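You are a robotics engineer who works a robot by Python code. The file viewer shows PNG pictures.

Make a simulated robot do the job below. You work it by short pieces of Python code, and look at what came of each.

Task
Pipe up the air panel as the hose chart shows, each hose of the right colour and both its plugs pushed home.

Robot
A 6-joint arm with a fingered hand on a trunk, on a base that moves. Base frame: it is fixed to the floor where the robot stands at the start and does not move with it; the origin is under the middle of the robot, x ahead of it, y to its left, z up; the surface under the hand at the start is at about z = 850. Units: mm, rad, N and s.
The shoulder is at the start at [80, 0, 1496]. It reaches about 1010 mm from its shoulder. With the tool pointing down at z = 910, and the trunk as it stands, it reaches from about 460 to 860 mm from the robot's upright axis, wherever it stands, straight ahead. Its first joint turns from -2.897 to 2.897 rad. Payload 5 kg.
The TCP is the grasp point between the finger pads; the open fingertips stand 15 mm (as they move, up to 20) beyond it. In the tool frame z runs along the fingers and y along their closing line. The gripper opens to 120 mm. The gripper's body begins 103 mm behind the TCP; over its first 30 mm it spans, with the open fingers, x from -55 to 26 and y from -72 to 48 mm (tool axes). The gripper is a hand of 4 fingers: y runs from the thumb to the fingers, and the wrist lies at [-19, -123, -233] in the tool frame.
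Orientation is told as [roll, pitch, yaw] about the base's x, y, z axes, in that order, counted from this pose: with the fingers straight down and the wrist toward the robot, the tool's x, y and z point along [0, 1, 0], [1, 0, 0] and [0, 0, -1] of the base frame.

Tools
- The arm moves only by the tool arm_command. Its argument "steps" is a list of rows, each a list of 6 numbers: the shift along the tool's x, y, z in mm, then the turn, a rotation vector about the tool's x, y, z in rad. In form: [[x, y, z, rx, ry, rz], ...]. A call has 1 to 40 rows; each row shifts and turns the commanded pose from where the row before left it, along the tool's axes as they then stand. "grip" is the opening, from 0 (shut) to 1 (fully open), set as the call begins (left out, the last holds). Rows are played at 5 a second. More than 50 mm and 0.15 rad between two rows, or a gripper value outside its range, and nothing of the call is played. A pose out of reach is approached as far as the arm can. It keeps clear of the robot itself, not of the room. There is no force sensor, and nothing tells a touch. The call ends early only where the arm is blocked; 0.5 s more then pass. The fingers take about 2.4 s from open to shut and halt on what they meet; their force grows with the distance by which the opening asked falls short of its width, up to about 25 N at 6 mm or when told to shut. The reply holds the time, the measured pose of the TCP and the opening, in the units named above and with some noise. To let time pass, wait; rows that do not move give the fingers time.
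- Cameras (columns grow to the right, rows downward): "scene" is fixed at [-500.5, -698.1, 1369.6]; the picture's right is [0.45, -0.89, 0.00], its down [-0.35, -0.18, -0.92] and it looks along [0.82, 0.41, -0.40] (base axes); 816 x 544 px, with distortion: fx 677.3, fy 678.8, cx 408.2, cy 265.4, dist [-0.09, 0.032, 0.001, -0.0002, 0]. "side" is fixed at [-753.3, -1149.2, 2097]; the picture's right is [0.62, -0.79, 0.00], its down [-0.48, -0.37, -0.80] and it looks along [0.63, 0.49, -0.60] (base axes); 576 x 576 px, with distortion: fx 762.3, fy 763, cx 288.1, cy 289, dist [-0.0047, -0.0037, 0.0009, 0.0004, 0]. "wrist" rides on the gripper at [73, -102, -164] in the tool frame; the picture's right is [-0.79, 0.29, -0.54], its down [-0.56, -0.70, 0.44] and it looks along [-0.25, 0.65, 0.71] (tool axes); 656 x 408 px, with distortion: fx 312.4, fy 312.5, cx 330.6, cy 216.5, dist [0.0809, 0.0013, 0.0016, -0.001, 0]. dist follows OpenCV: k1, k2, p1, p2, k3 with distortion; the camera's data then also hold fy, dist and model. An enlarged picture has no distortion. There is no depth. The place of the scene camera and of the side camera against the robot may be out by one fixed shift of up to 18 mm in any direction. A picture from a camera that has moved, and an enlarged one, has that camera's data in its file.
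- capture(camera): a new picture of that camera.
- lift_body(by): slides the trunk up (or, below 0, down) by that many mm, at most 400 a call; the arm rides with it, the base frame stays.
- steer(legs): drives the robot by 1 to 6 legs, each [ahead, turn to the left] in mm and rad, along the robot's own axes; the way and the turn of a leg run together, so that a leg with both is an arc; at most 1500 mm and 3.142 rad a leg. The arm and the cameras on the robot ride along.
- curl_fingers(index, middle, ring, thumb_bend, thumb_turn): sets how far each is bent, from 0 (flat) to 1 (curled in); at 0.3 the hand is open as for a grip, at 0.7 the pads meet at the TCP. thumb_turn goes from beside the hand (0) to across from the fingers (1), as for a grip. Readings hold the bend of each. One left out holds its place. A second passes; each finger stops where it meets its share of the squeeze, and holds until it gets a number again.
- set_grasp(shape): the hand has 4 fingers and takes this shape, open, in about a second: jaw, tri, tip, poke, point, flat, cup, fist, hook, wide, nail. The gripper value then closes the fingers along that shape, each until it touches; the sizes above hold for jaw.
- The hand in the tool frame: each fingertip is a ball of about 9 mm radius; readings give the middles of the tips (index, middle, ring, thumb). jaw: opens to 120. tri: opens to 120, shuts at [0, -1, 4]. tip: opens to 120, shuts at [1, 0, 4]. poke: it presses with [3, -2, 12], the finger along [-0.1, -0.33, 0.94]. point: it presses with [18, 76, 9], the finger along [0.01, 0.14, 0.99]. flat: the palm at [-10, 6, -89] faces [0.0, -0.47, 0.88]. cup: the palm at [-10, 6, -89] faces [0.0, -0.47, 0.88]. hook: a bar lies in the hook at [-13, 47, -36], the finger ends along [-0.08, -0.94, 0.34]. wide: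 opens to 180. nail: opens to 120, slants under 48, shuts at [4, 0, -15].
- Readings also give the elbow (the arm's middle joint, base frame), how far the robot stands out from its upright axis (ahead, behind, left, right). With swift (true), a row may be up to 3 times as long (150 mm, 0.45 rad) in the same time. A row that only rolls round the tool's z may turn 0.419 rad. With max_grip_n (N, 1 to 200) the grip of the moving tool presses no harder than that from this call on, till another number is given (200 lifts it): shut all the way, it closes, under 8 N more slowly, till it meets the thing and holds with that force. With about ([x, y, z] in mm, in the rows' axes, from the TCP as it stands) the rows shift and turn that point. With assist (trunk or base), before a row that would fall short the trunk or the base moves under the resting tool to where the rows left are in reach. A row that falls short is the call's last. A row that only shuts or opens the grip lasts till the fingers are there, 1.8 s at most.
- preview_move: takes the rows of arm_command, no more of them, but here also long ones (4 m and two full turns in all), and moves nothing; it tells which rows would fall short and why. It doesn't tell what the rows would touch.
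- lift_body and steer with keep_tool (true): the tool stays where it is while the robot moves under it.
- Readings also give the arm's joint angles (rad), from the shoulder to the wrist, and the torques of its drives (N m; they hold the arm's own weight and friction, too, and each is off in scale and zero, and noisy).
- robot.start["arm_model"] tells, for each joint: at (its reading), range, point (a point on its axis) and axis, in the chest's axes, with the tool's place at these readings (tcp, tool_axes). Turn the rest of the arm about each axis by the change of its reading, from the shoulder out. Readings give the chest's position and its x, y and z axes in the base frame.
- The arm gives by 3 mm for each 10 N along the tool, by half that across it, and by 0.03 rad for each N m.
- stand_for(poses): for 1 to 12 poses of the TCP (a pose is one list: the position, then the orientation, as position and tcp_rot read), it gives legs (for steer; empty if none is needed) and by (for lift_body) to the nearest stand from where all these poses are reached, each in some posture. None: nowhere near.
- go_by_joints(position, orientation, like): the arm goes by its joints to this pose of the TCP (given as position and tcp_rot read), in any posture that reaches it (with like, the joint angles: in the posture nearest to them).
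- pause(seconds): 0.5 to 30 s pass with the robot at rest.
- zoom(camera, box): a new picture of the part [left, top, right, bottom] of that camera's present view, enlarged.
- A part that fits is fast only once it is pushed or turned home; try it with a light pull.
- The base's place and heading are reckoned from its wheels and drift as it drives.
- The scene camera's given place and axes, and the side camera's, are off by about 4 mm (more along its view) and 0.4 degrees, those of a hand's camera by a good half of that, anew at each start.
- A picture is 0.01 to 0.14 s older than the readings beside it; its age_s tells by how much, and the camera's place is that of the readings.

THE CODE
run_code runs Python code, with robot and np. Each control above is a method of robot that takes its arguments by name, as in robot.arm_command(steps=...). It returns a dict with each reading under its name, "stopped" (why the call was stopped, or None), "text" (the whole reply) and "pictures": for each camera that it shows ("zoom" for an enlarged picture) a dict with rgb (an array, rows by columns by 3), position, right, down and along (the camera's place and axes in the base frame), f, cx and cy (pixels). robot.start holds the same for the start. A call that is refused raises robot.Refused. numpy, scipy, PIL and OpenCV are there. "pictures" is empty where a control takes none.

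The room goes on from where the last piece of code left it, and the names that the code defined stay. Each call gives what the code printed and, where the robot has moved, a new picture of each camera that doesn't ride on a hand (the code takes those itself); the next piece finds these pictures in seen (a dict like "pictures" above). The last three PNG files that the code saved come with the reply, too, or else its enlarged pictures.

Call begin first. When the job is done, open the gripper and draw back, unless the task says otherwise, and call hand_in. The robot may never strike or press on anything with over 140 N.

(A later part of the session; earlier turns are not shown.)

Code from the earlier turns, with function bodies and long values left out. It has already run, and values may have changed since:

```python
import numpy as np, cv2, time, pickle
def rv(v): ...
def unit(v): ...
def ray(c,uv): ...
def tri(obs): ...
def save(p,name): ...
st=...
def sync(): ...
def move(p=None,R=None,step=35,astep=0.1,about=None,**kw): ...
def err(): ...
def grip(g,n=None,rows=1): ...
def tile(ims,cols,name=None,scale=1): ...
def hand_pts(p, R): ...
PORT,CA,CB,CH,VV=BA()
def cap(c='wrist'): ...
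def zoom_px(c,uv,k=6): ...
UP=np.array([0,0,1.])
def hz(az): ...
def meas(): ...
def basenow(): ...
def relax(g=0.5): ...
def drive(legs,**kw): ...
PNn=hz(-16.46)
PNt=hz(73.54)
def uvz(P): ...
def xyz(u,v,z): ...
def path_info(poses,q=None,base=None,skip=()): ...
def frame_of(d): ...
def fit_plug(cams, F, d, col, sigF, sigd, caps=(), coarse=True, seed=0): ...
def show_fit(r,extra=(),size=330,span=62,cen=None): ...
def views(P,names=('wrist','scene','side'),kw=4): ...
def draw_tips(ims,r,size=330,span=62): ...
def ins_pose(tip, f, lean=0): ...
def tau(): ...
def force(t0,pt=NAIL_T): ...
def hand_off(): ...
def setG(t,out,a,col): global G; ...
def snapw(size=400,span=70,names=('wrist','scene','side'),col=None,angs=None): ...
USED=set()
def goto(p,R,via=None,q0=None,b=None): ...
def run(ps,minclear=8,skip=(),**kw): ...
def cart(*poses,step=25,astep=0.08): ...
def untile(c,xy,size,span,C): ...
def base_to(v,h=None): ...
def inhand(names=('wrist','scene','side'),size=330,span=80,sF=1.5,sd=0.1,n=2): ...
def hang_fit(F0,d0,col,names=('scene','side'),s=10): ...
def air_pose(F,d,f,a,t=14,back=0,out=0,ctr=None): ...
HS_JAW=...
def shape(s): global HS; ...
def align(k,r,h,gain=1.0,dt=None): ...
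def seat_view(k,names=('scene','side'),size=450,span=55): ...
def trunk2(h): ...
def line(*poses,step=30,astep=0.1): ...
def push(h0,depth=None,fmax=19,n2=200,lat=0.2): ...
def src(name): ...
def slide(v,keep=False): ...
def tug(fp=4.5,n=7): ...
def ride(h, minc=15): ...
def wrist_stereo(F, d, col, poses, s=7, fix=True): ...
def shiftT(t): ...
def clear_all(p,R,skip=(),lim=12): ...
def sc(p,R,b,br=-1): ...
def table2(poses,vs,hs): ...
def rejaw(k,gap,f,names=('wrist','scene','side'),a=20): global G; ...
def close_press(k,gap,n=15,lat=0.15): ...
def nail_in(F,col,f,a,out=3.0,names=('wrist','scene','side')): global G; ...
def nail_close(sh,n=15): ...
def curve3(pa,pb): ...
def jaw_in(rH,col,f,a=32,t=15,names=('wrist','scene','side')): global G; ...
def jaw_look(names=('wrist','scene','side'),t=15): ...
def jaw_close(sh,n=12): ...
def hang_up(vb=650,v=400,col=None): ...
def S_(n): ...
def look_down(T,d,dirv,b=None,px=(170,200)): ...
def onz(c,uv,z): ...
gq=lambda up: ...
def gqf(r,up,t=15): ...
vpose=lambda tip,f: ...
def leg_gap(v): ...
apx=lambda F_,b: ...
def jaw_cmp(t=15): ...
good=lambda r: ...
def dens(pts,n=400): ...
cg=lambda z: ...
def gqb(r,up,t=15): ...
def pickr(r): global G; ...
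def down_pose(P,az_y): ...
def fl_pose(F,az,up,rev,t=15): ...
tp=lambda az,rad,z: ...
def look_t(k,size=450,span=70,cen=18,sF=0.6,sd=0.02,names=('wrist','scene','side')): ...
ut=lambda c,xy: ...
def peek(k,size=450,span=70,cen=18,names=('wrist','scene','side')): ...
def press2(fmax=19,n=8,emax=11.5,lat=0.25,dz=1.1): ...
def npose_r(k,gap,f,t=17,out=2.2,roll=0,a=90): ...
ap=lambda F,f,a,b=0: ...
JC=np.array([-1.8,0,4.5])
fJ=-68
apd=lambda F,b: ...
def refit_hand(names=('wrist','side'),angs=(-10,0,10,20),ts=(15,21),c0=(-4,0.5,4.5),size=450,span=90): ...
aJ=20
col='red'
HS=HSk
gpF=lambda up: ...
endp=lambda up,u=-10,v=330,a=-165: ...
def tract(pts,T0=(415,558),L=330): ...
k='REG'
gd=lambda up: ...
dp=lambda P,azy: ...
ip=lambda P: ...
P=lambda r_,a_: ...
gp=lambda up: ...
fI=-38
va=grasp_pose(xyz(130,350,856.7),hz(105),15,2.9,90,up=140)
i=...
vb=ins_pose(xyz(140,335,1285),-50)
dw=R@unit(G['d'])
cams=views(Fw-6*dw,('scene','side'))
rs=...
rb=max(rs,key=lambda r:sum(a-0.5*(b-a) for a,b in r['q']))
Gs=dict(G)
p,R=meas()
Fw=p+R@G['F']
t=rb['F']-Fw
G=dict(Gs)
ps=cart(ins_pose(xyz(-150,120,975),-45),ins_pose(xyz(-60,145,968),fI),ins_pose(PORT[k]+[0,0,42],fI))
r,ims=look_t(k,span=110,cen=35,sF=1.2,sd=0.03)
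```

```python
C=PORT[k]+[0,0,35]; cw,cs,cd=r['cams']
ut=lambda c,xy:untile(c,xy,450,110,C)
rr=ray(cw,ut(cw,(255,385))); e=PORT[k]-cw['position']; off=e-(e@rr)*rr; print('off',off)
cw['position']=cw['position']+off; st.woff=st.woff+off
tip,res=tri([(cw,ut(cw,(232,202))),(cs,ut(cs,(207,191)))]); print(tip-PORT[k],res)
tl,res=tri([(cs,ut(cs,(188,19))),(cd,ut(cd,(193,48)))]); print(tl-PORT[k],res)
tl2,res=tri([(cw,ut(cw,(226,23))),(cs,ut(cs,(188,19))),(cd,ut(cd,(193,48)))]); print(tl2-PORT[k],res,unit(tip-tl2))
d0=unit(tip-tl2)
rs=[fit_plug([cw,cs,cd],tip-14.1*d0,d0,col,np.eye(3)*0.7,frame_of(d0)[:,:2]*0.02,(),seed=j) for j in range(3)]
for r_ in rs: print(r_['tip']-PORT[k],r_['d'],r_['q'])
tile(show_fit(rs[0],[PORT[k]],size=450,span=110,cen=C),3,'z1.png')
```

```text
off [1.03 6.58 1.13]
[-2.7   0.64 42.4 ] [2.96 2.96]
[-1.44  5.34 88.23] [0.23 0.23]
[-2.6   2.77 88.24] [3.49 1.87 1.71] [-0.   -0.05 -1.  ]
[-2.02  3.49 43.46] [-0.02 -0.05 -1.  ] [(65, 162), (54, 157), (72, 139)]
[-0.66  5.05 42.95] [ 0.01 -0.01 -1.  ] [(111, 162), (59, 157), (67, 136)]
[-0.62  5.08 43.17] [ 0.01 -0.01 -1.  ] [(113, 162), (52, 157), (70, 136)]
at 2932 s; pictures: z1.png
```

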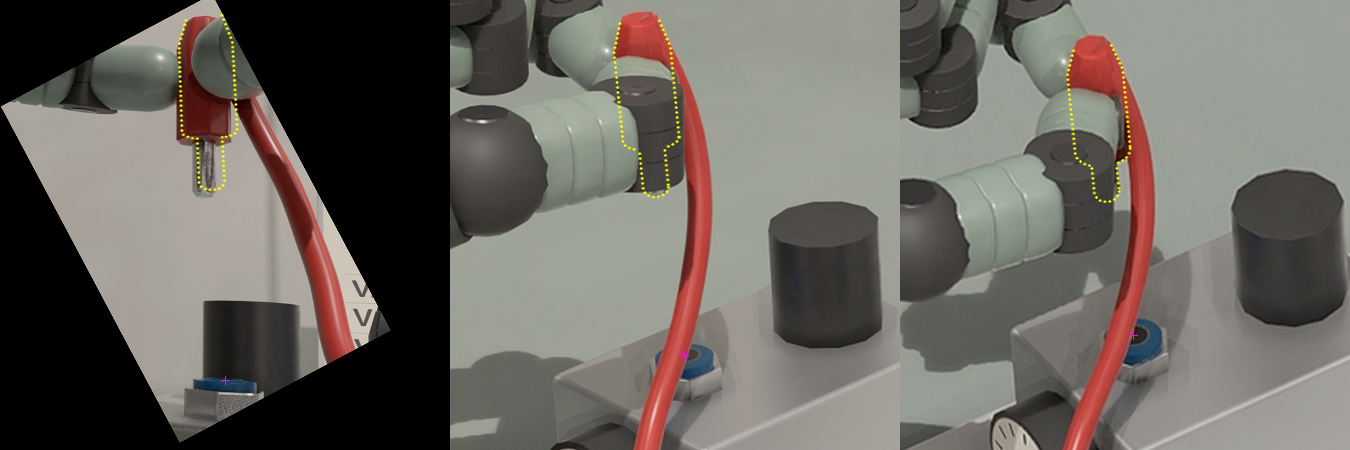

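```python
r=rs[2]; p,R=meas(); G['F']=R.T@(r['F']-p); G['d']=R.T@r['d']; print(G['F'],G['d'])
align(k,r,12)
cams,ims=peek(k,span=80,cen=22); tile(ims,3,'z1.png'); print(st.r['fingertips'])
```

```text
[ 20.28   1.55 -16.35] [ 1.   -0.06  0.05]
[[4.9, 11.7, -15.0], [-10.7, -2.9, -69.6], [-32.3, -4.7, -76.8], [3.4, -13.0, -17.3]]
at 2933 s; pictures: scene, side, z1.png
```

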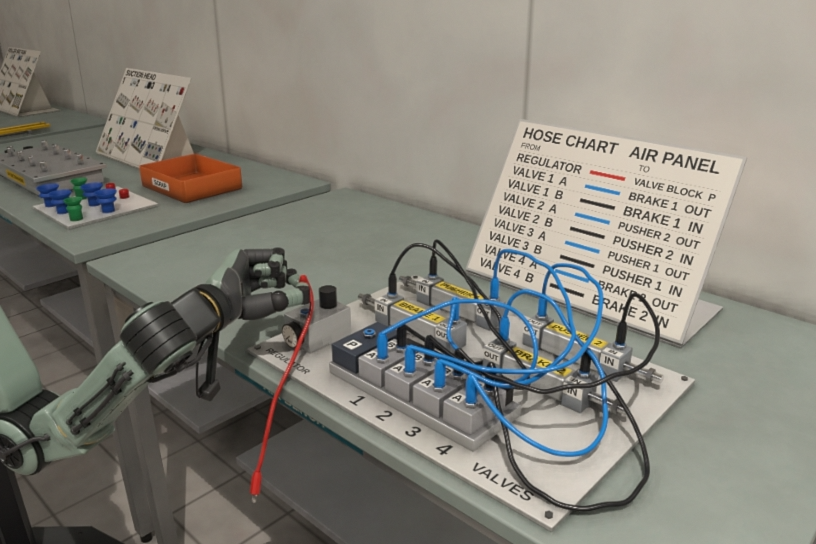

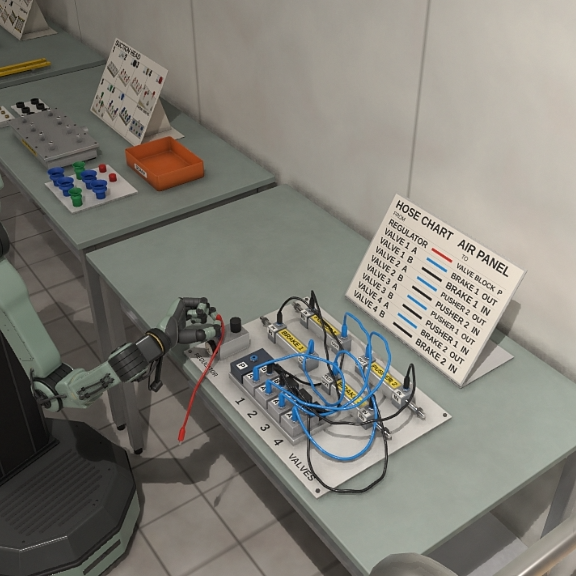

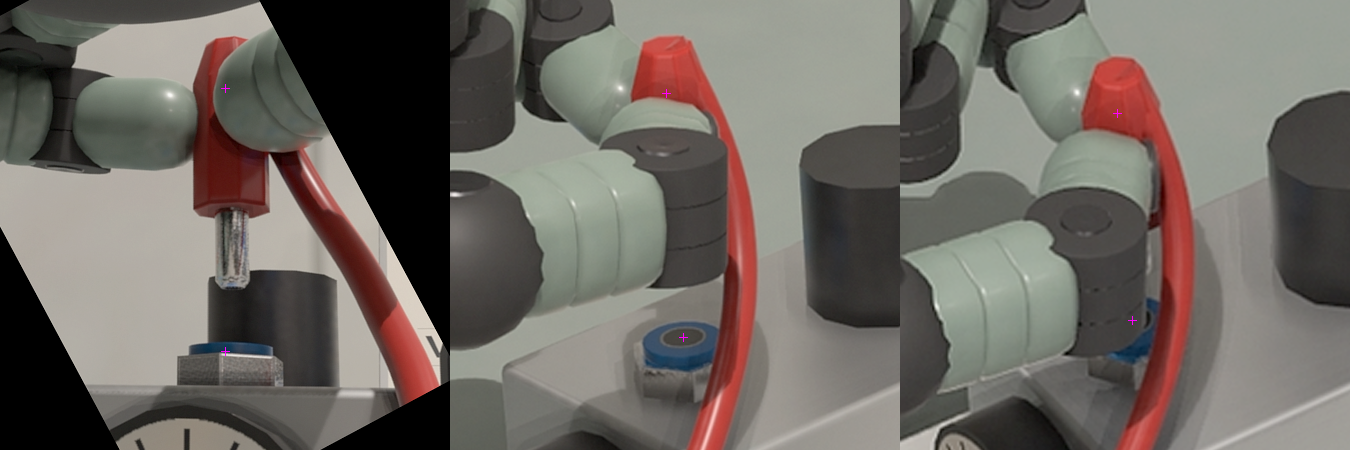

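```python
r['tip']=PORT[k]+0.1*PNn-0.2*PNt+[0,0,10.0]; r['d']=-UP.astype(float)
p,R=meas(); G['F']=R.T@(r['tip']-14.1*r['d']-p); G['d']=R.T@r['d']
align(k,r,2.8)
cams,ims=peek(k,span=70,cen=18); tile(ims,3,'z1.png'); print(st.r['fingertips'],err())
```

```text
[[4.9, 11.7, -15.0], [-10.7, -2.9, -69.6], [-32.3, -4.7, -76.8], [3.4, -13.0, -17.3]] [-0.04 -1.72 -1.2   1.99 -0.91  0.95]
at 2934 s; pictures: scene, side, z1.png
```

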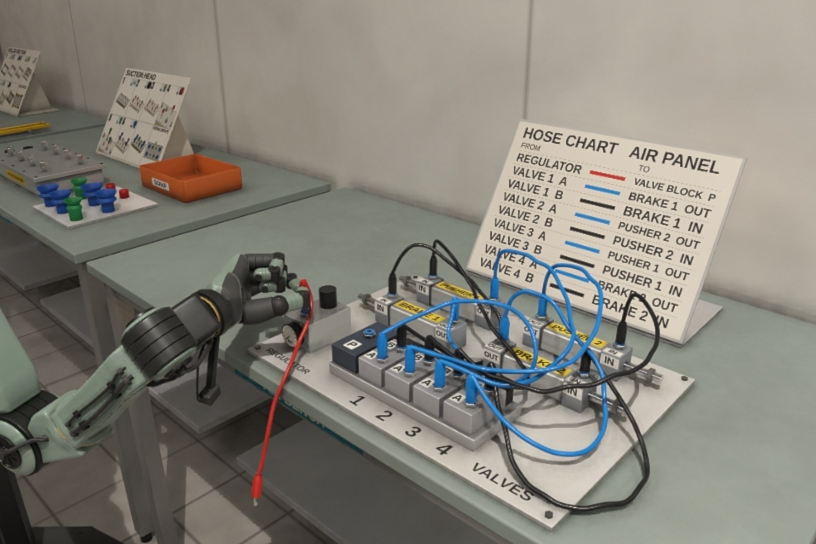

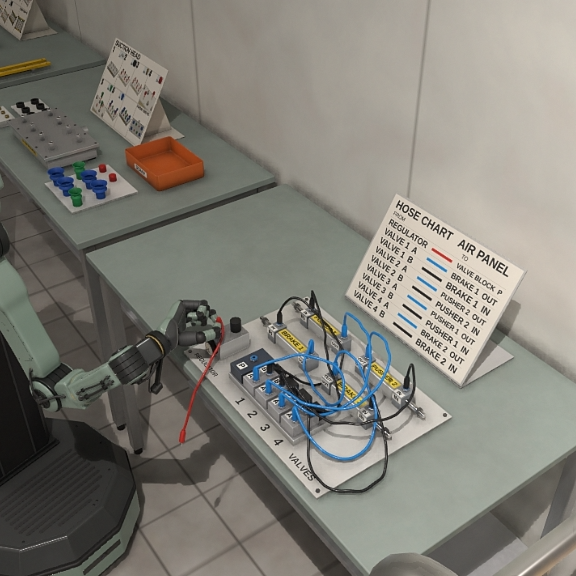

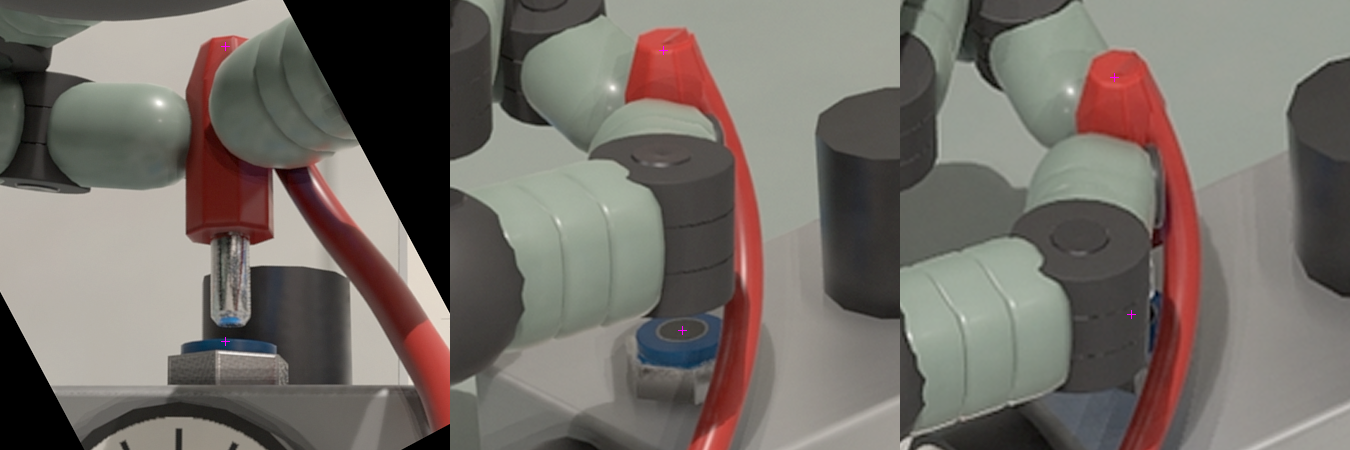

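```python
e=err()[:3]; move(st.p+np.r_[e[:2]*0.45,0]+0.15*PNt)
ok=push(2.4,lat=0.1); print(ok,err())
cams,ims=peek(k); tile(ims,3,'z1.png'); print(st.r['fingertips'])
```

```text
went too far
-0.1:0(1,-0) 2.4:0(1,-0) 3.1:2(1,1) 5.3:3(0,1) 9.0:-0(1,1) 10.3:2(2,1) 9.8:4(1,2) 11.9:6(2,1) 12.3:9(-0,2) 11.8:13(1,1) 12.1:14(-1,3) 14.3:15(-1,2) 15.3:16(1,2) 17.0:16(-1,3) 17.6:17(-0,1) 19.3:18(-1,2) w 1.7
False [ 0.97 -0.36  6.1  -3.9  -5.16  0.54]
[[4.8, 12.7, -13.6], [-10.7, -2.9, -69.6], [-32.3, -4.7, -76.8], [-2.4, -10.6, -17.4]]
at 2943 s; pictures: scene, side, z1.png
```

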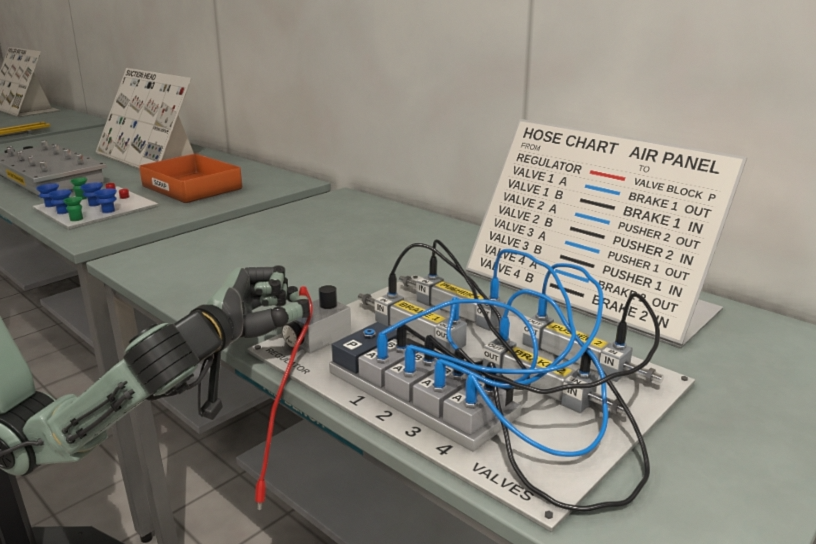

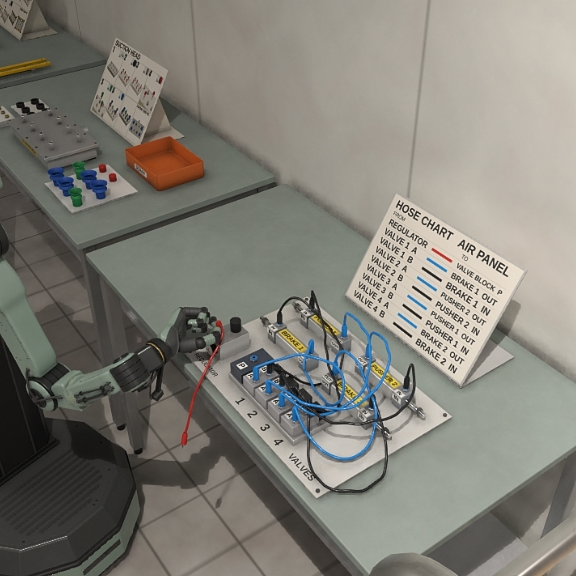

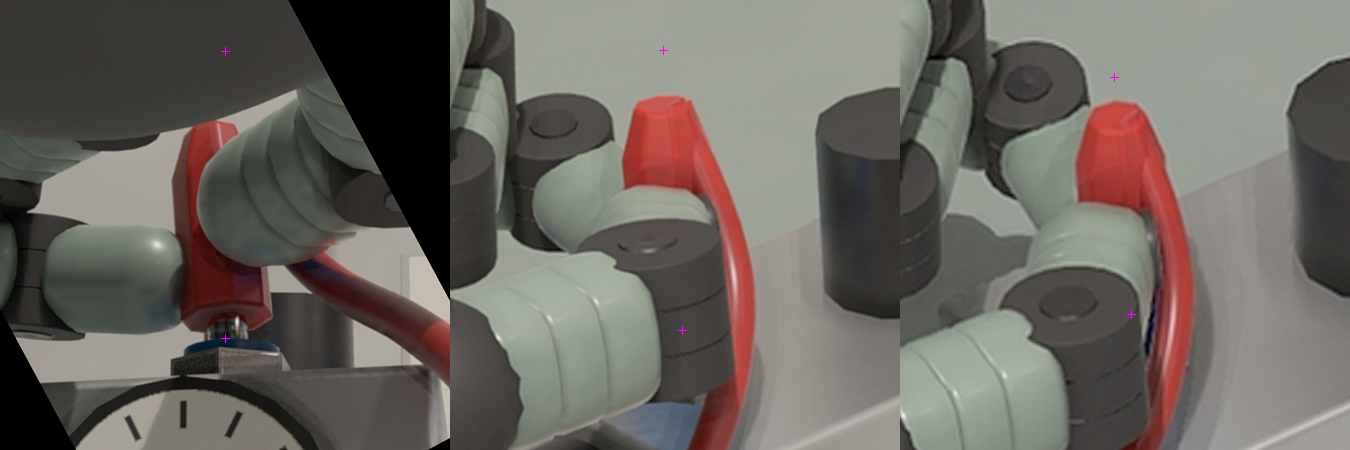

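```python
e=err()[:3]; move(st.p+e*0.85,tol=16); grip(0.15,n=200,rows=5); relax(0.7)
Cc=np.array([3.7,-1.5,-13.5]); p,R=meas(); print(R, (p+R@Cc)[2]-PORT[k][2])
R2=st.R@rv([0,0,np.radians(6.5)]); p2=st.p+st.R@Cc+[0,0,10.5]-R2@Cc
print(clear_all(p2-[0,0,9],R2,skip=(k,),lim=14),sc(p2,R2,basenow()))
move(p2,R2,step=5,astep=0.04,about=Cc)
p,R=meas(); G['F']=R.T@(PORT[k]+[0,0,3.5]-p); G['d']=R.T@(-UP)
print('expect',G['F']-18*unit(G['d']))
G['F']=np.array([5,-2.5,-13.5])+18*unit(G['d'])
ims=inhand(names=('wrist',),sF=1.5,sd=0.03,size=450,span=70); print(G['F']-18*unit(G['d']),hand_off(),st.r['fingertips'])
cams,im2=peek(k); tile(im2+draw_tips(ims,G['r'],450,70),4,'z1.png')
```

```text
[[-0.01  0.62  0.79]
 [ 0.08  0.78 -0.62]
 [-1.    0.06 -0.05]] 12.960990000296874
[('box2', 3, 7.0), ('box3', 22, 13.9), ('box4', 21, 4.9)] 0.53
expect [  4.36   3.66 -17.93]
G [ 20.7   -5.03 -13.  ] a 88.8 yaw -8.2 [(108, 136)] w 20.4
[  2.89  -2.45 -13.37] {'t': 16.9, 'out': 2.3, 'a': 88.8, 'yaw': -8.2} [[4.1, 19.5, -14.5], [-10.8, -5.2, -55.3], [-33.2, -8.2, -65.4], [4.3, -20.2, -15.7]]
at 2947 s; pictures: scene, side, z1.png
```

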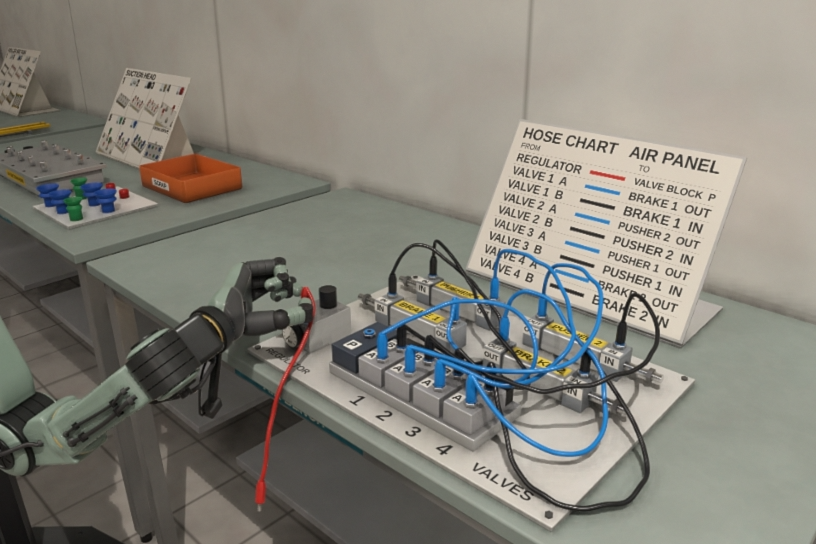

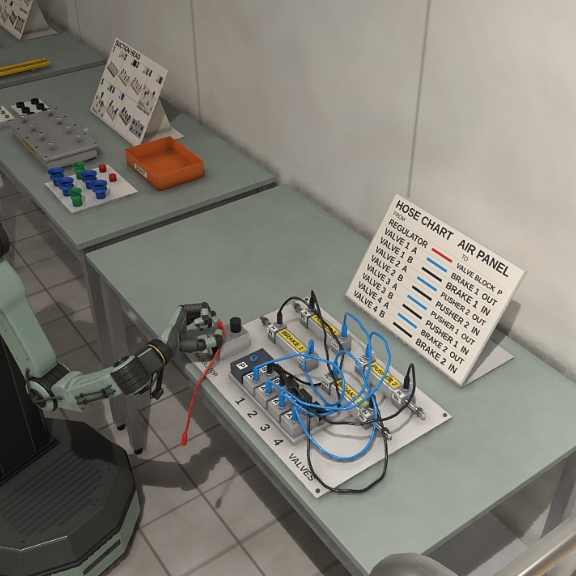

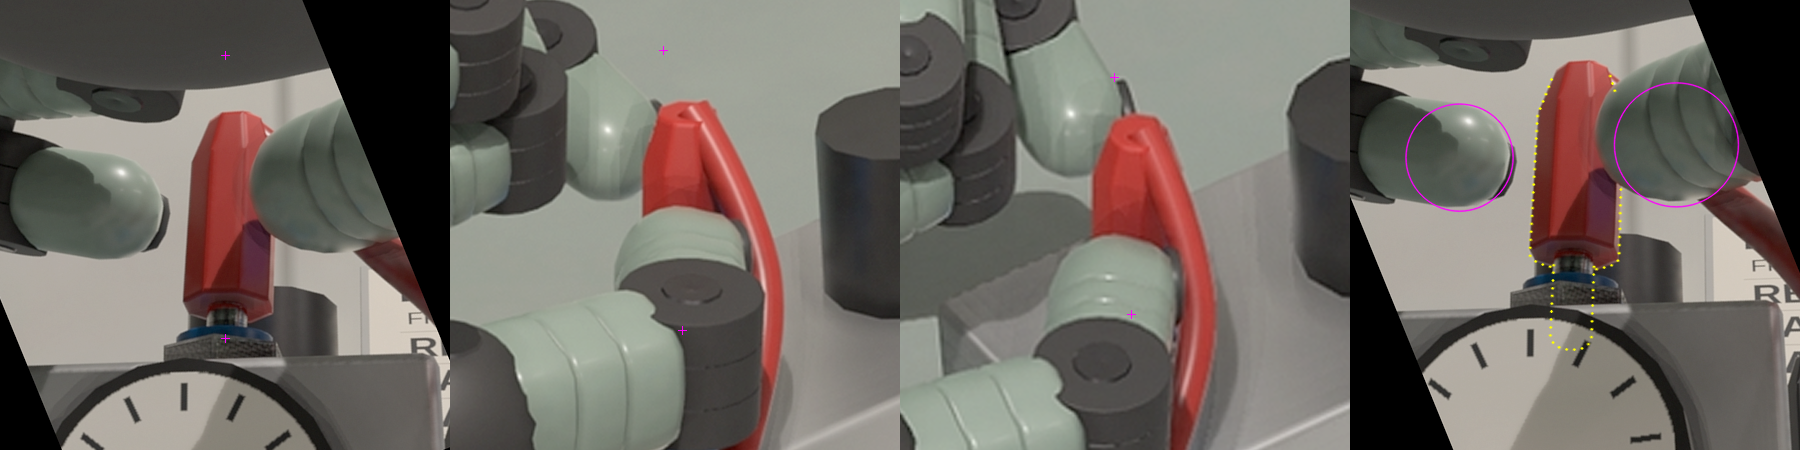

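```python
sh=np.array([-1.8,0,0]); move(st.p+st.R@sh); G['F']=G['F']-sh
st.t0=tau()
grip(0,n=5,rows=8); print(st.r['gripper_width']); grip(0,n=200,rows=3); print(st.r['gripper_width'],st.r['fingertips'],force(st.t0))
press2(fmax=17,n=10,emax=11,dz=1.5)
cams,ims=peek(k); tile(ims,3,'z1.png'); print(st.r['fingertips'],st.r['gripper_width'])
```

```text
9.4
5.1 [[16.6, 11.0, -14.1], [-10.6, -2.8, -68.3], [-33.9, -5.3, -76.7], [2.9, -11.7, -17.2]] [ 1.71 -1.12  0.55]
[(-0.3, 2.9, -2.1, -0.9, -0.7), (1.2, 3.7, -1.6, -1.2, -0.7), (1.7, 3.6, -0.0, -1.0, 0.3), (3.4, 3.9, -0.7, -1.4, 0.1), (3.9, 5.8, -0.6, 0.3, 1.1), (5.4, 7.6, -1.6, -0.5, 1.1), (6.0, 8.9, -1.3, 0.9, 2.0), (6.8, 10.5, 0.8, 0.6, 2.7), (7.4, 12.8, -1.2, 0.9, 3.6), (7.9, 14.1, -0.8, 1.1, 4.6)]
[[5.3, 13.2, -13.5], [-10.7, -2.8, -70.0], [-33.2, -5.0, -76.4], [-2.7, -11.3, -16.6]] 2.7
at 2958 s; pictures: scene, side, z1.png
```

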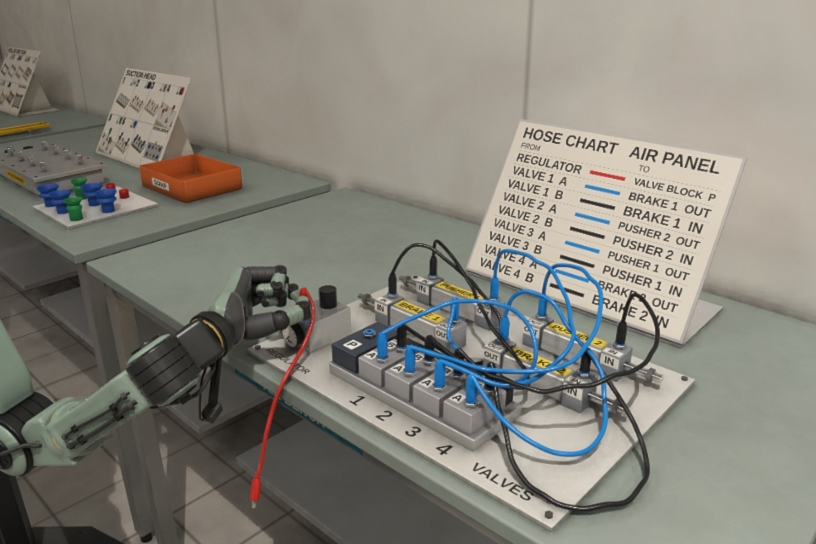

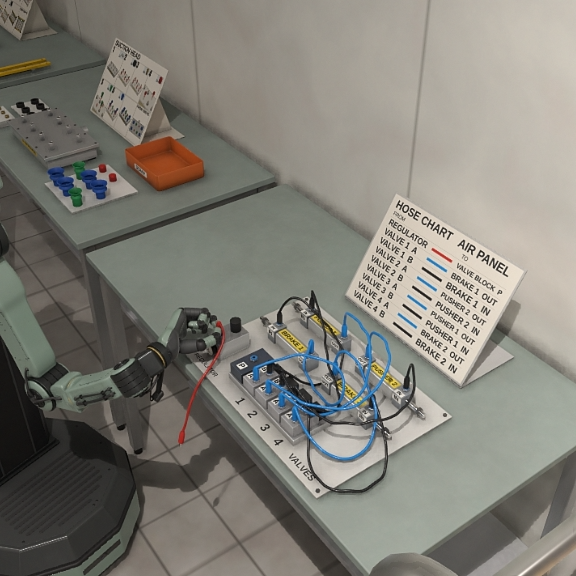

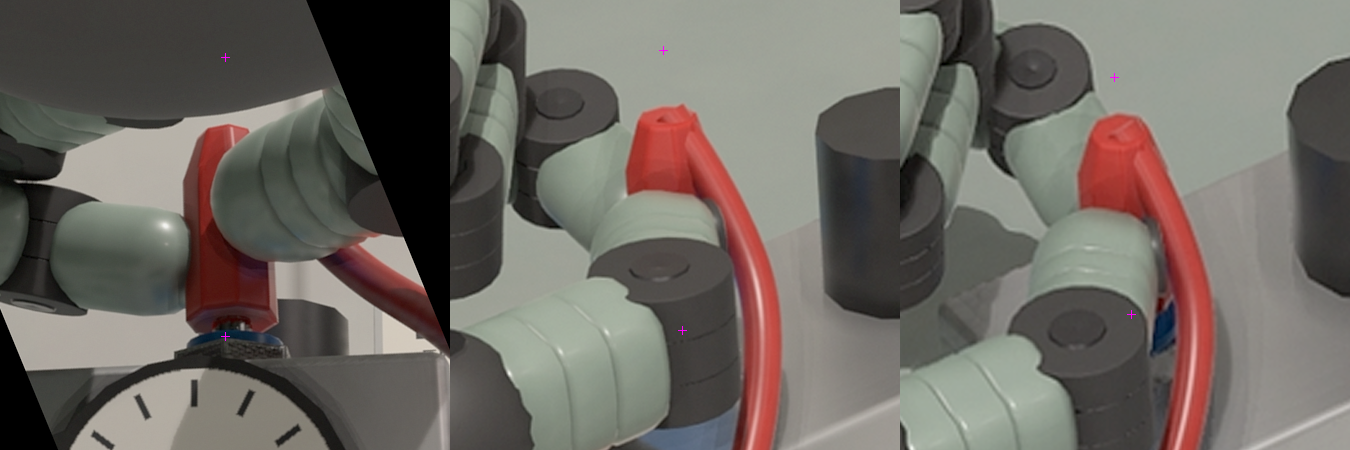

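```python
press2(fmax=19,n=5,emax=11,dz=1.2)
cams,ims=peek(k); tile(ims,3,'z1.png'); print(st.r['fingertips'],st.r['gripper_width'])
```

```text
[(2.4, 11.9, -1.4, -0.0, 3.4), (4.4, 11.1, -0.6, 0.8, 2.6), (4.7, 12.9, -3.7, 0.6, 3.5), (4.8, 15.2, 0.6, 0.5, 4.6), (4.7, 16.5, -0.6, -0.5, 5.9)]
[[5.8, 12.9, -13.0], [-10.7, -2.8, -70.0], [-33.2, -5.0, -76.4], [-2.7, -11.3, -16.6]] 2.4
at 2960 s; pictures: scene, side, z1.png
```

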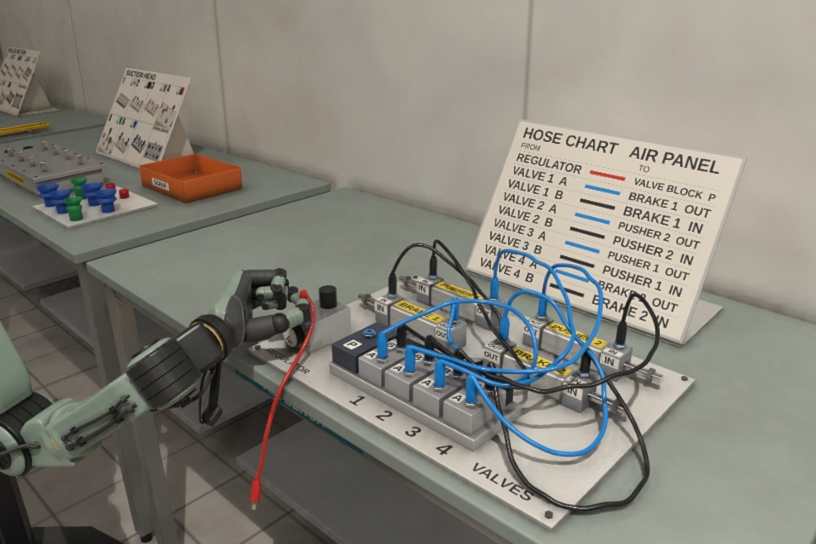

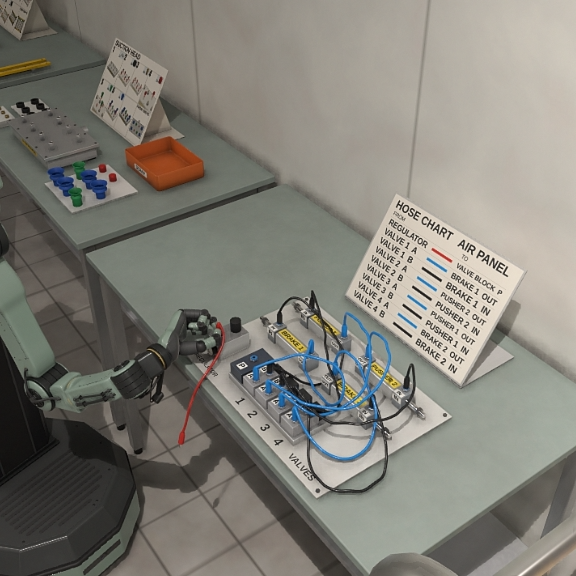

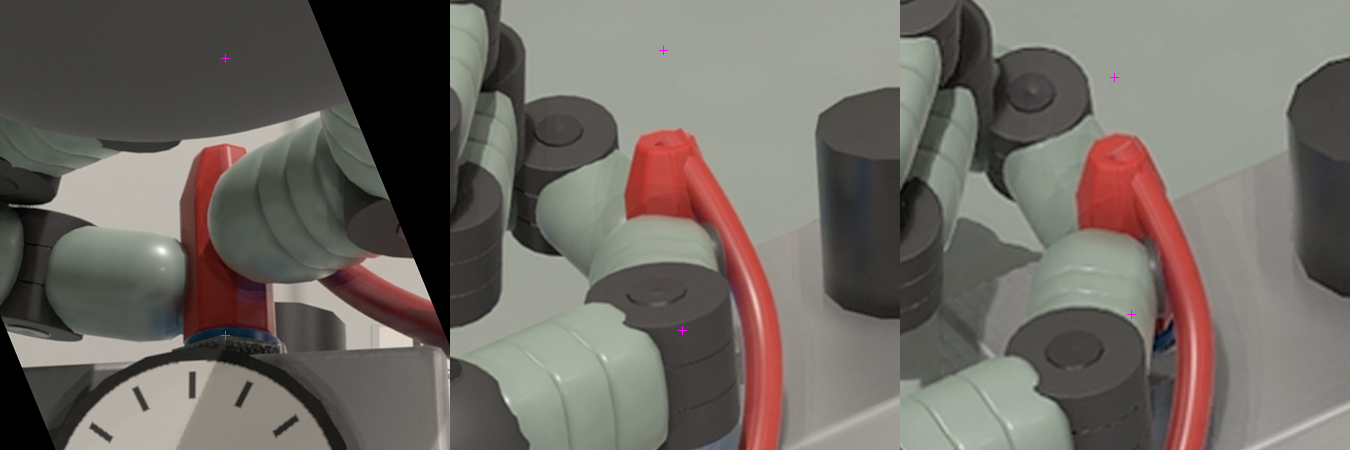

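```python
tug()
e=err()[:3]; move(st.p+e*0.8,tol=14); grip(0.13,n=200,rows=5); relax(0.7)
move(st.p+[0,0,3]-hz(fI)*15,step=8); move(st.p+[0,0,8]-hz(fI)*30,step=12); move(st.p+[0,0,60]-hz(fI)*10+20*PNt,step=25); USED.add(k)
ims=seat_view(k)
zc=zoom_px('scene',(258,490),5); zd=zoom_px('side',(183,437),5)
tile(ims,2,'z1.png'); tile([zc,zd],2,'z2.png')
```

```text
tug 0.3:6.7 0.5:4.3 -0.3:2.3 -0.1:0.7 0.6:-1.8 1.1:-4.6
at 2968 s; pictures: scene, side, z1.png, z2.png
```

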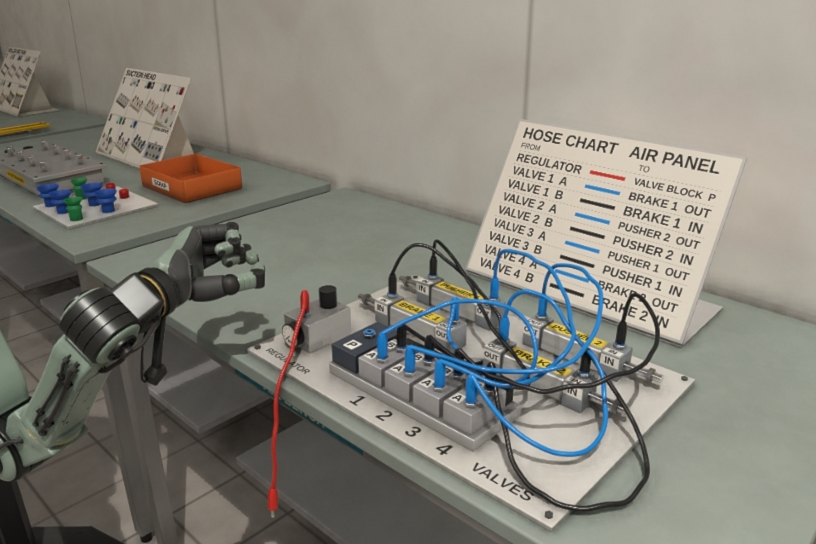

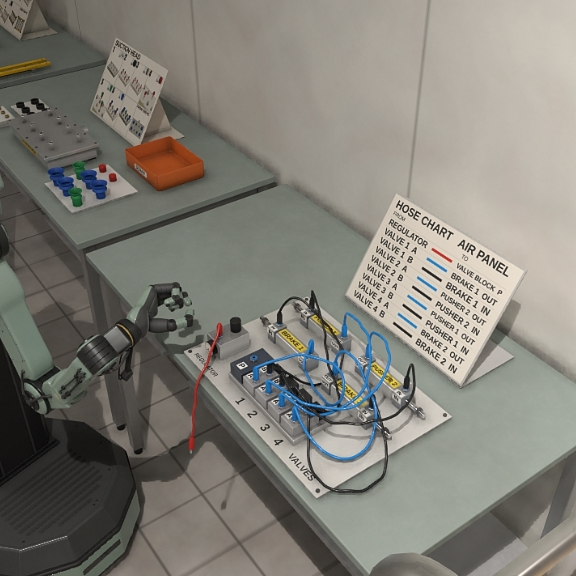

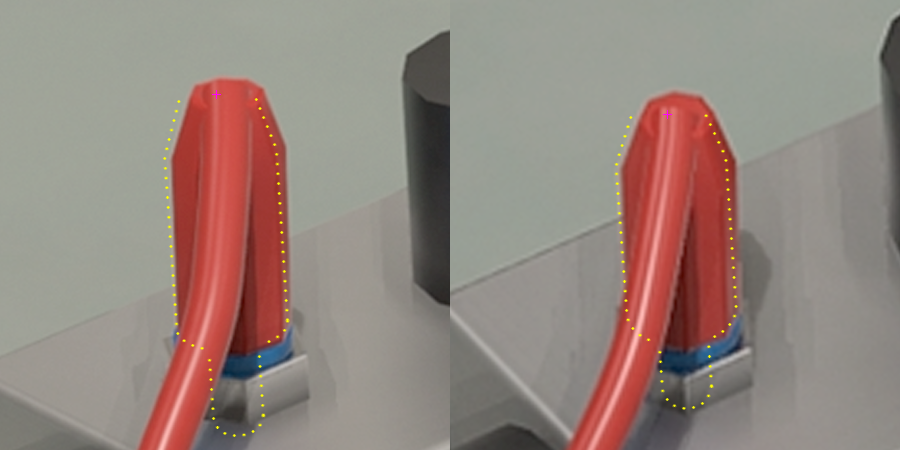

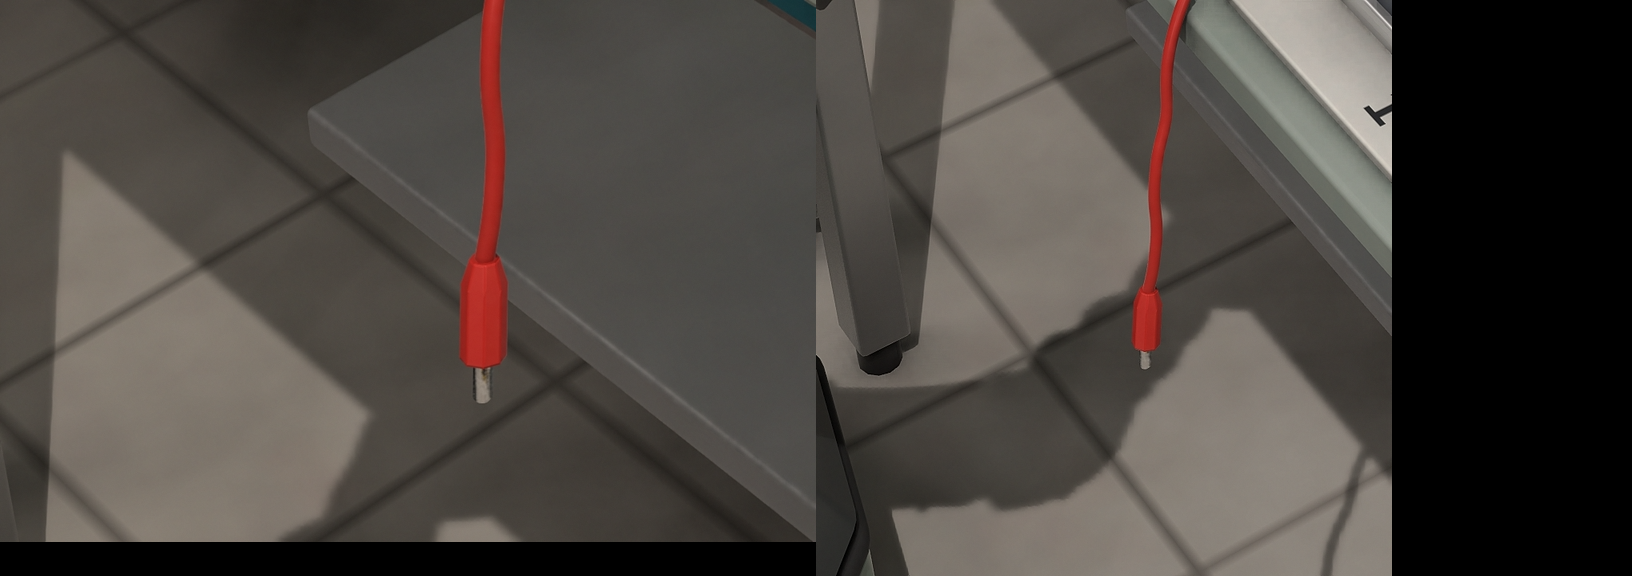

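```python
P,res=tri([(zc,(483,362)),(zd,(330,346))]); T_,_=tri([(zc,(485,260)),(zd,(332,293))]); print(uvz(P),res,unit(P-T_))
rH=hang_fit(P,unit(P-T_),col,s=3)
print(rH['d'], rH['d']@PNn, rH['d']@PNt)
tile(show_fit(rH,size=400,span=90),2,'z1.png')
HSk=HS; HS=HS_JAW
F=rH['F'].copy(); d=rH['d'].copy()
for f,a in ((-40,32),(-55,30),(-70,30),(-70,36)):
    pp=lambda b_:air_pose(F,d,f,a,15,b_,0,JC)
    print('f',f,'a',a,clear_all(*pp(0),lim=25)[:3], clear_all(*pp(60),lim=25)[:3])
    table2([pp(0),pp(70)],[480,540,600,660],[1350,1450,1556])
HS=HSk
```

```text
[-130.76   99.26  672.94] [0.1 0.1] [-0.07  0.07 -1.  ]
[  90.69 -190.01  676.18] [-131.12   98.65  676.18] [-0.26 -0.08 -0.96] [(165, 171), (121, 146)]
[-0.26 -0.08 -0.96] -0.2227303169418463 -0.15143600043098016
f -40 a 32 [('table', 11, -5.5), ('box5', 11, 2.5)] [('table', 11, 11.6), ('box5', 11, 19.6)]
        1350   1450   1556
480     0.08   0.22   0.12
540     0.08   0.31   0.01
600     0.10   0.26  -9.00
660     0.15   0.12  -9.00
f -55 a 30 [('table', 21, -14.4), ('box5', 21, -6.4)] [('table', 21, -2.9), ('box5', 21, 5.1)]
        1350   1450   1556
480     0.03   0.03   0.18
540     0.26   0.33   0.26
600     0.27   0.49  -9.00
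660     0.30   0.42  -9.00
f -70 a 30 [('table', 21, -20.4), ('box5', 21, -12.4)] [('table', 21, -14.2), ('box5', 21, -6.2)]
        1350   1450   1556
480    -0.17  -0.16   0.01
540     0.13   0.13   0.30
600     0.43   0.43   0.13
660     0.49   0.62  -9.00
f -70 a 36 [('table', 21, -16.5), ('box5', 21, -8.5)] [('table', 21, -6.4), ('box5', 21, 1.6)]
        1350   1450   1556
480    -0.32  -0.27  -0.07
540    -0.01   0.01   0.21
600     0.29   0.31   0.09
660     0.57   0.51  -9.00
at 2968 s; pictures: z1.png
```

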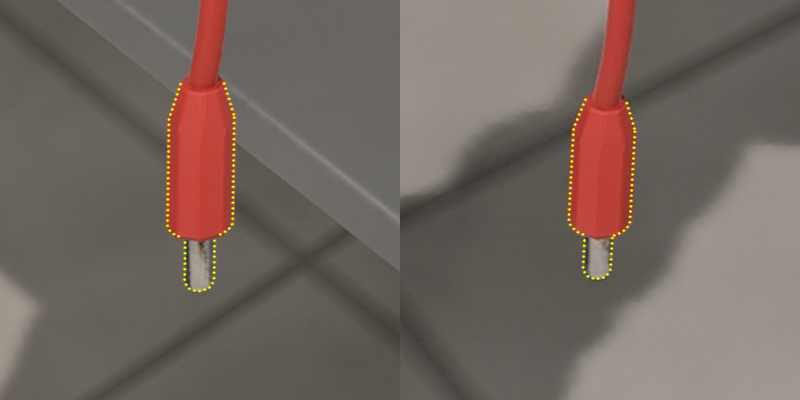

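```python
HSk=HS; HS=HS_JAW
for f,a in ((-20,32),(-30,32),(-30,38),(-38,38)):
    pp=lambda b_:air_pose(F,d,f,a,15,b_,0,JC)
    P_=uvz(hand_pts(*pp(0))); j=np.argmax(P_[:,0]+HS[:,3])
    print('f',f,'a',a,clear_all(*pp(0),lim=25)[:2],P_[j],HS[j,3])
    table2([pp(0),pp(70)],[440,480,540,600],[1400,1450,1500,1556])
HS=HSk
zq=zoom_px('scene',(300,415),4); save(zq['rgb'],'z1.png')
```

```text
f -20 a 32 [('table', 10, -1.2), ('box5', 10, 6.8)] [-96.26 113.49 704.14] 9.5
        1400   1450   1500   1556
440    -0.04   0.09   0.06  -0.04
480    -0.04   0.09   0.03  -0.11
540    -0.01   0.07  -0.04  -9.00
600     0.04  -0.02  -9.00  -9.00
f -30 a 32 [('table', 10, -2.6), ('box5', 10, 5.4)] [-94.92 108.59 704.6 ] 9.5
        1400   1450   1500   1556
440     0.08   0.18   0.17   0.06
480     0.07   0.20   0.14   0.01
540     0.08   0.19   0.09  -9.00
600     0.12   0.13  -9.00  -9.00
f -30 a 38 [('table', 10, -0.9), ('box5', 10, 7.1)] [-96.63 109.64 707.6 ] 9.5
        1400   1450   1500   1556
440     0.10   0.12   0.03  -0.10
480     0.10   0.11   0.01  -0.13
540     0.11   0.08  -0.04  -9.00
600     0.12   0.02  -9.00  -9.00
f -38 a 38 [('table', 11, -1.5), ('box5', 11, 6.5)] [-97.49 125.34 721.51] 11.0
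        1400   1450   1500   1556
440    -0.05  -0.02   0.04  -0.03
480     0.16   0.18   0.09  -0.06
540     0.21   0.17   0.05  -0.14
600     0.22   0.12  -0.04  -9.00
at 2968 s; pictures: z1.png
```

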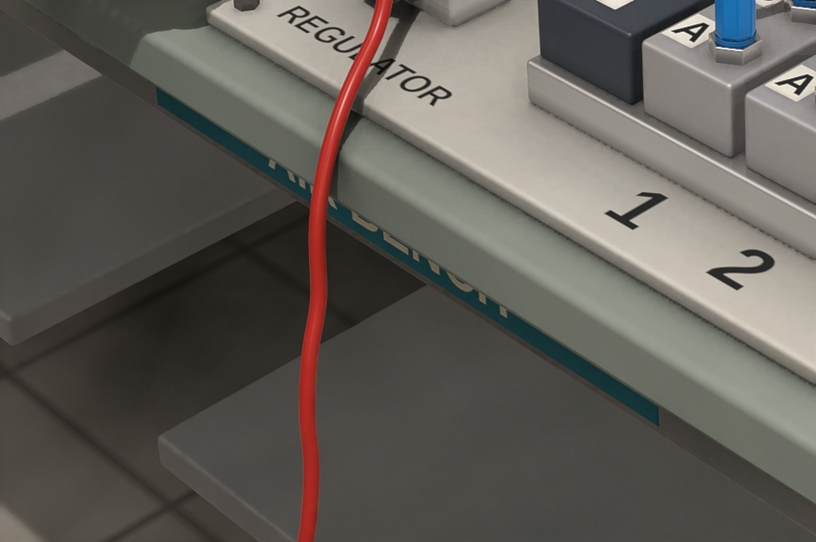

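```python
run(line((xyz(-230,170,1020),st.R)))
shape('jaw'); grip(0.24,n=200,rows=6)
slide(545); ride(1450)
fJ,aJ=-40,31
apd=lambda F,b:air_pose(F,d,fJ,aJ,15,b,0,JC)
ps=goto(*apd(F-45*PNn+10*PNt,100)); i=path_info(ps); print(i)
print([tuple(int(x) for x in uvz(p)) for p,R in ps[::2]])
```

```text
{'ok': True, 'n': 8, 'q': array([ 0.5 ,  0.35,  0.  ,  2.15,  2.03, -1.82, -1.97]), 'jump': 0.07, 'clear': (77.9, 'REG', 1, 0), 'score': 0.16}
Traceback (most recent call last):
  File "code531", line 3, in <module>
    slide(545); ride(1450)
    ~~~~~^^^^^
AssertionError: (array([-407.93,  615.35,    0.  ]),)
at 2975 s; pictures: scene, side
```

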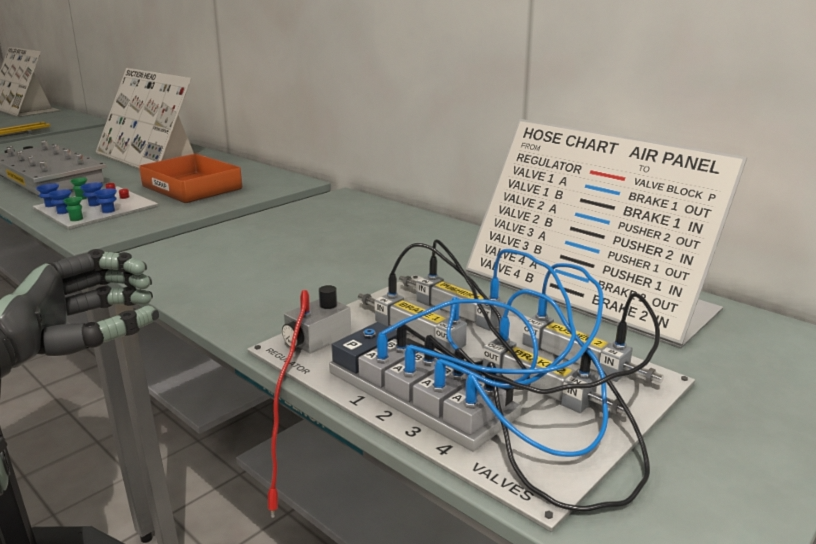

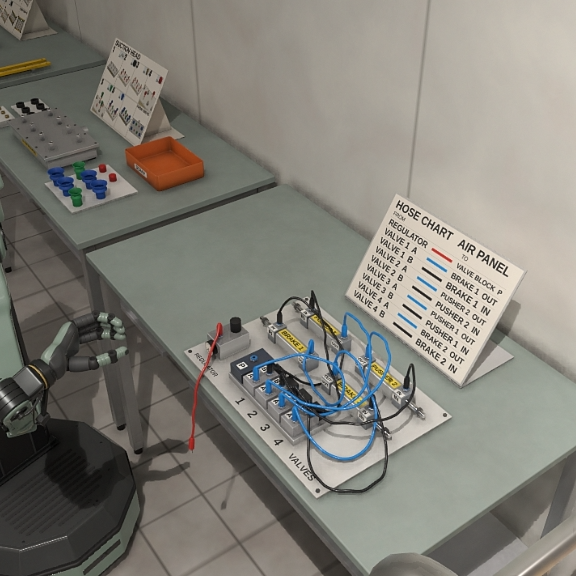

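```python
print([round(float(min(np.hypot(*(uvz([base_to(x)[0][0],base_to(x)[0][1],0])[:2]-[-45,l])) for l in (735,830)))) for x in (615,590,565,545)])
drive([[float(base_to(545)[1]),0]],keep_tool=False); ride(1450)
fJ,aJ=-40,31
apd=lambda F,b:air_pose(F,d,fJ,aJ,15,b,0,JC)
ps=goto(*apd(F-45*PNn+10*PNt,100)); i=path_info(ps); print(i)
print([tuple(int(x) for x in uvz(p)) for p,R in ps[::2]])
```

```text
[382, 385, 389, 394]
[-38.1, 306.3, -1.754] None 
ride clear (189.3, 'table', 0)
{'ok': True, 'n': 22, 'q': array([ 0.04, -0.05,  0.  ,  1.7 ,  0.53, -1.8 , -2.61]), 'margin': 0.19, 'jump': 0.08, 'clear': (44.0, 'table', 10, 17), 'sing': 1.8, 'score': 0.16}
[(-203, 80, 1298), (-185, 54, 1250), (-170, 37, 1198), (-158, 28, 1142), (-150, 28, 1085), (-147, 34, 1031), (-148, 47, 976), (-153, 65, 923), (-164, 88, 873), (-180, 116, 827), (-201, 146, 785)]
at 2980 s; pictures: scene, side
```

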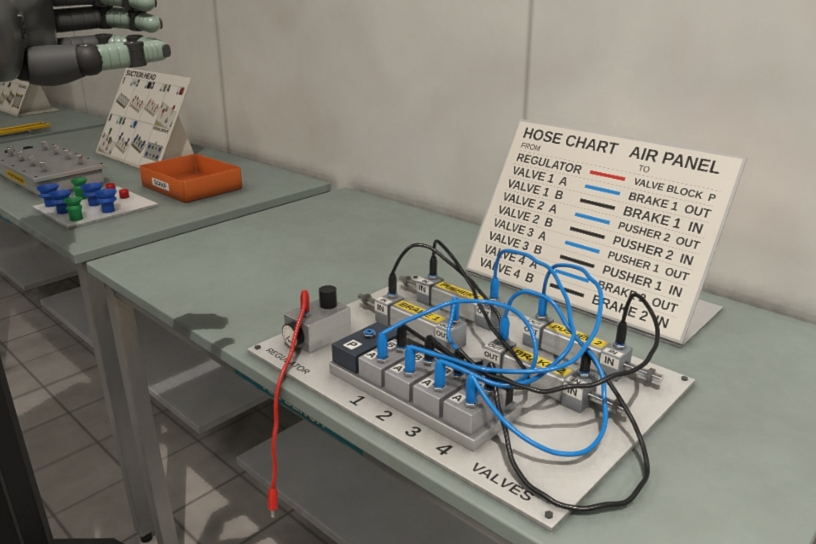

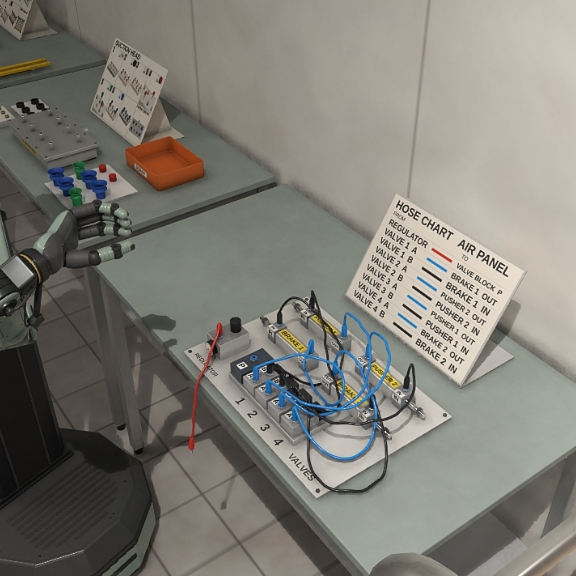

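```python
run(ps); sync()
rH=hang_fit(F,d,col,s=2); F=rH['F'].copy(); d=rH['d'].copy()
t,im2=wrist_stereo(F,d,col,[None,apd(F-8*PNn,50)],s=7)
tile(show_fit(rH,size=330,span=90)+im2,4,'z1.png')
```

```text
{'ok': True, 'n': 22, 'q': array([ 0.04, -0.05,  0.  ,  1.7 ,  0.53, -1.8 , -2.61]), 'jump': 0.08, 'clear': (44.0, 'table', 10, 17), 'score': 0.16}
[  90.79 -190.1   676.1 ] [-130.99   98.6   676.1 ] [-0.26 -0.09 -0.96] [(160, 171), (123, 149)]
{'ok': True, 'n': 3, 'q': array([-0.07,  0.06,  0.  ,  1.45,  0.53, -1.61, -2.59]), 'jump': 0.09, 'clear': (15.5, 'table', 11, 2), 'score': 0.24}
drift [-5.03  5.49  2.76] res [0.49 0.49] [(89, 107), (95, 100)]
at 2987 s; pictures: scene, side, z1.png
```

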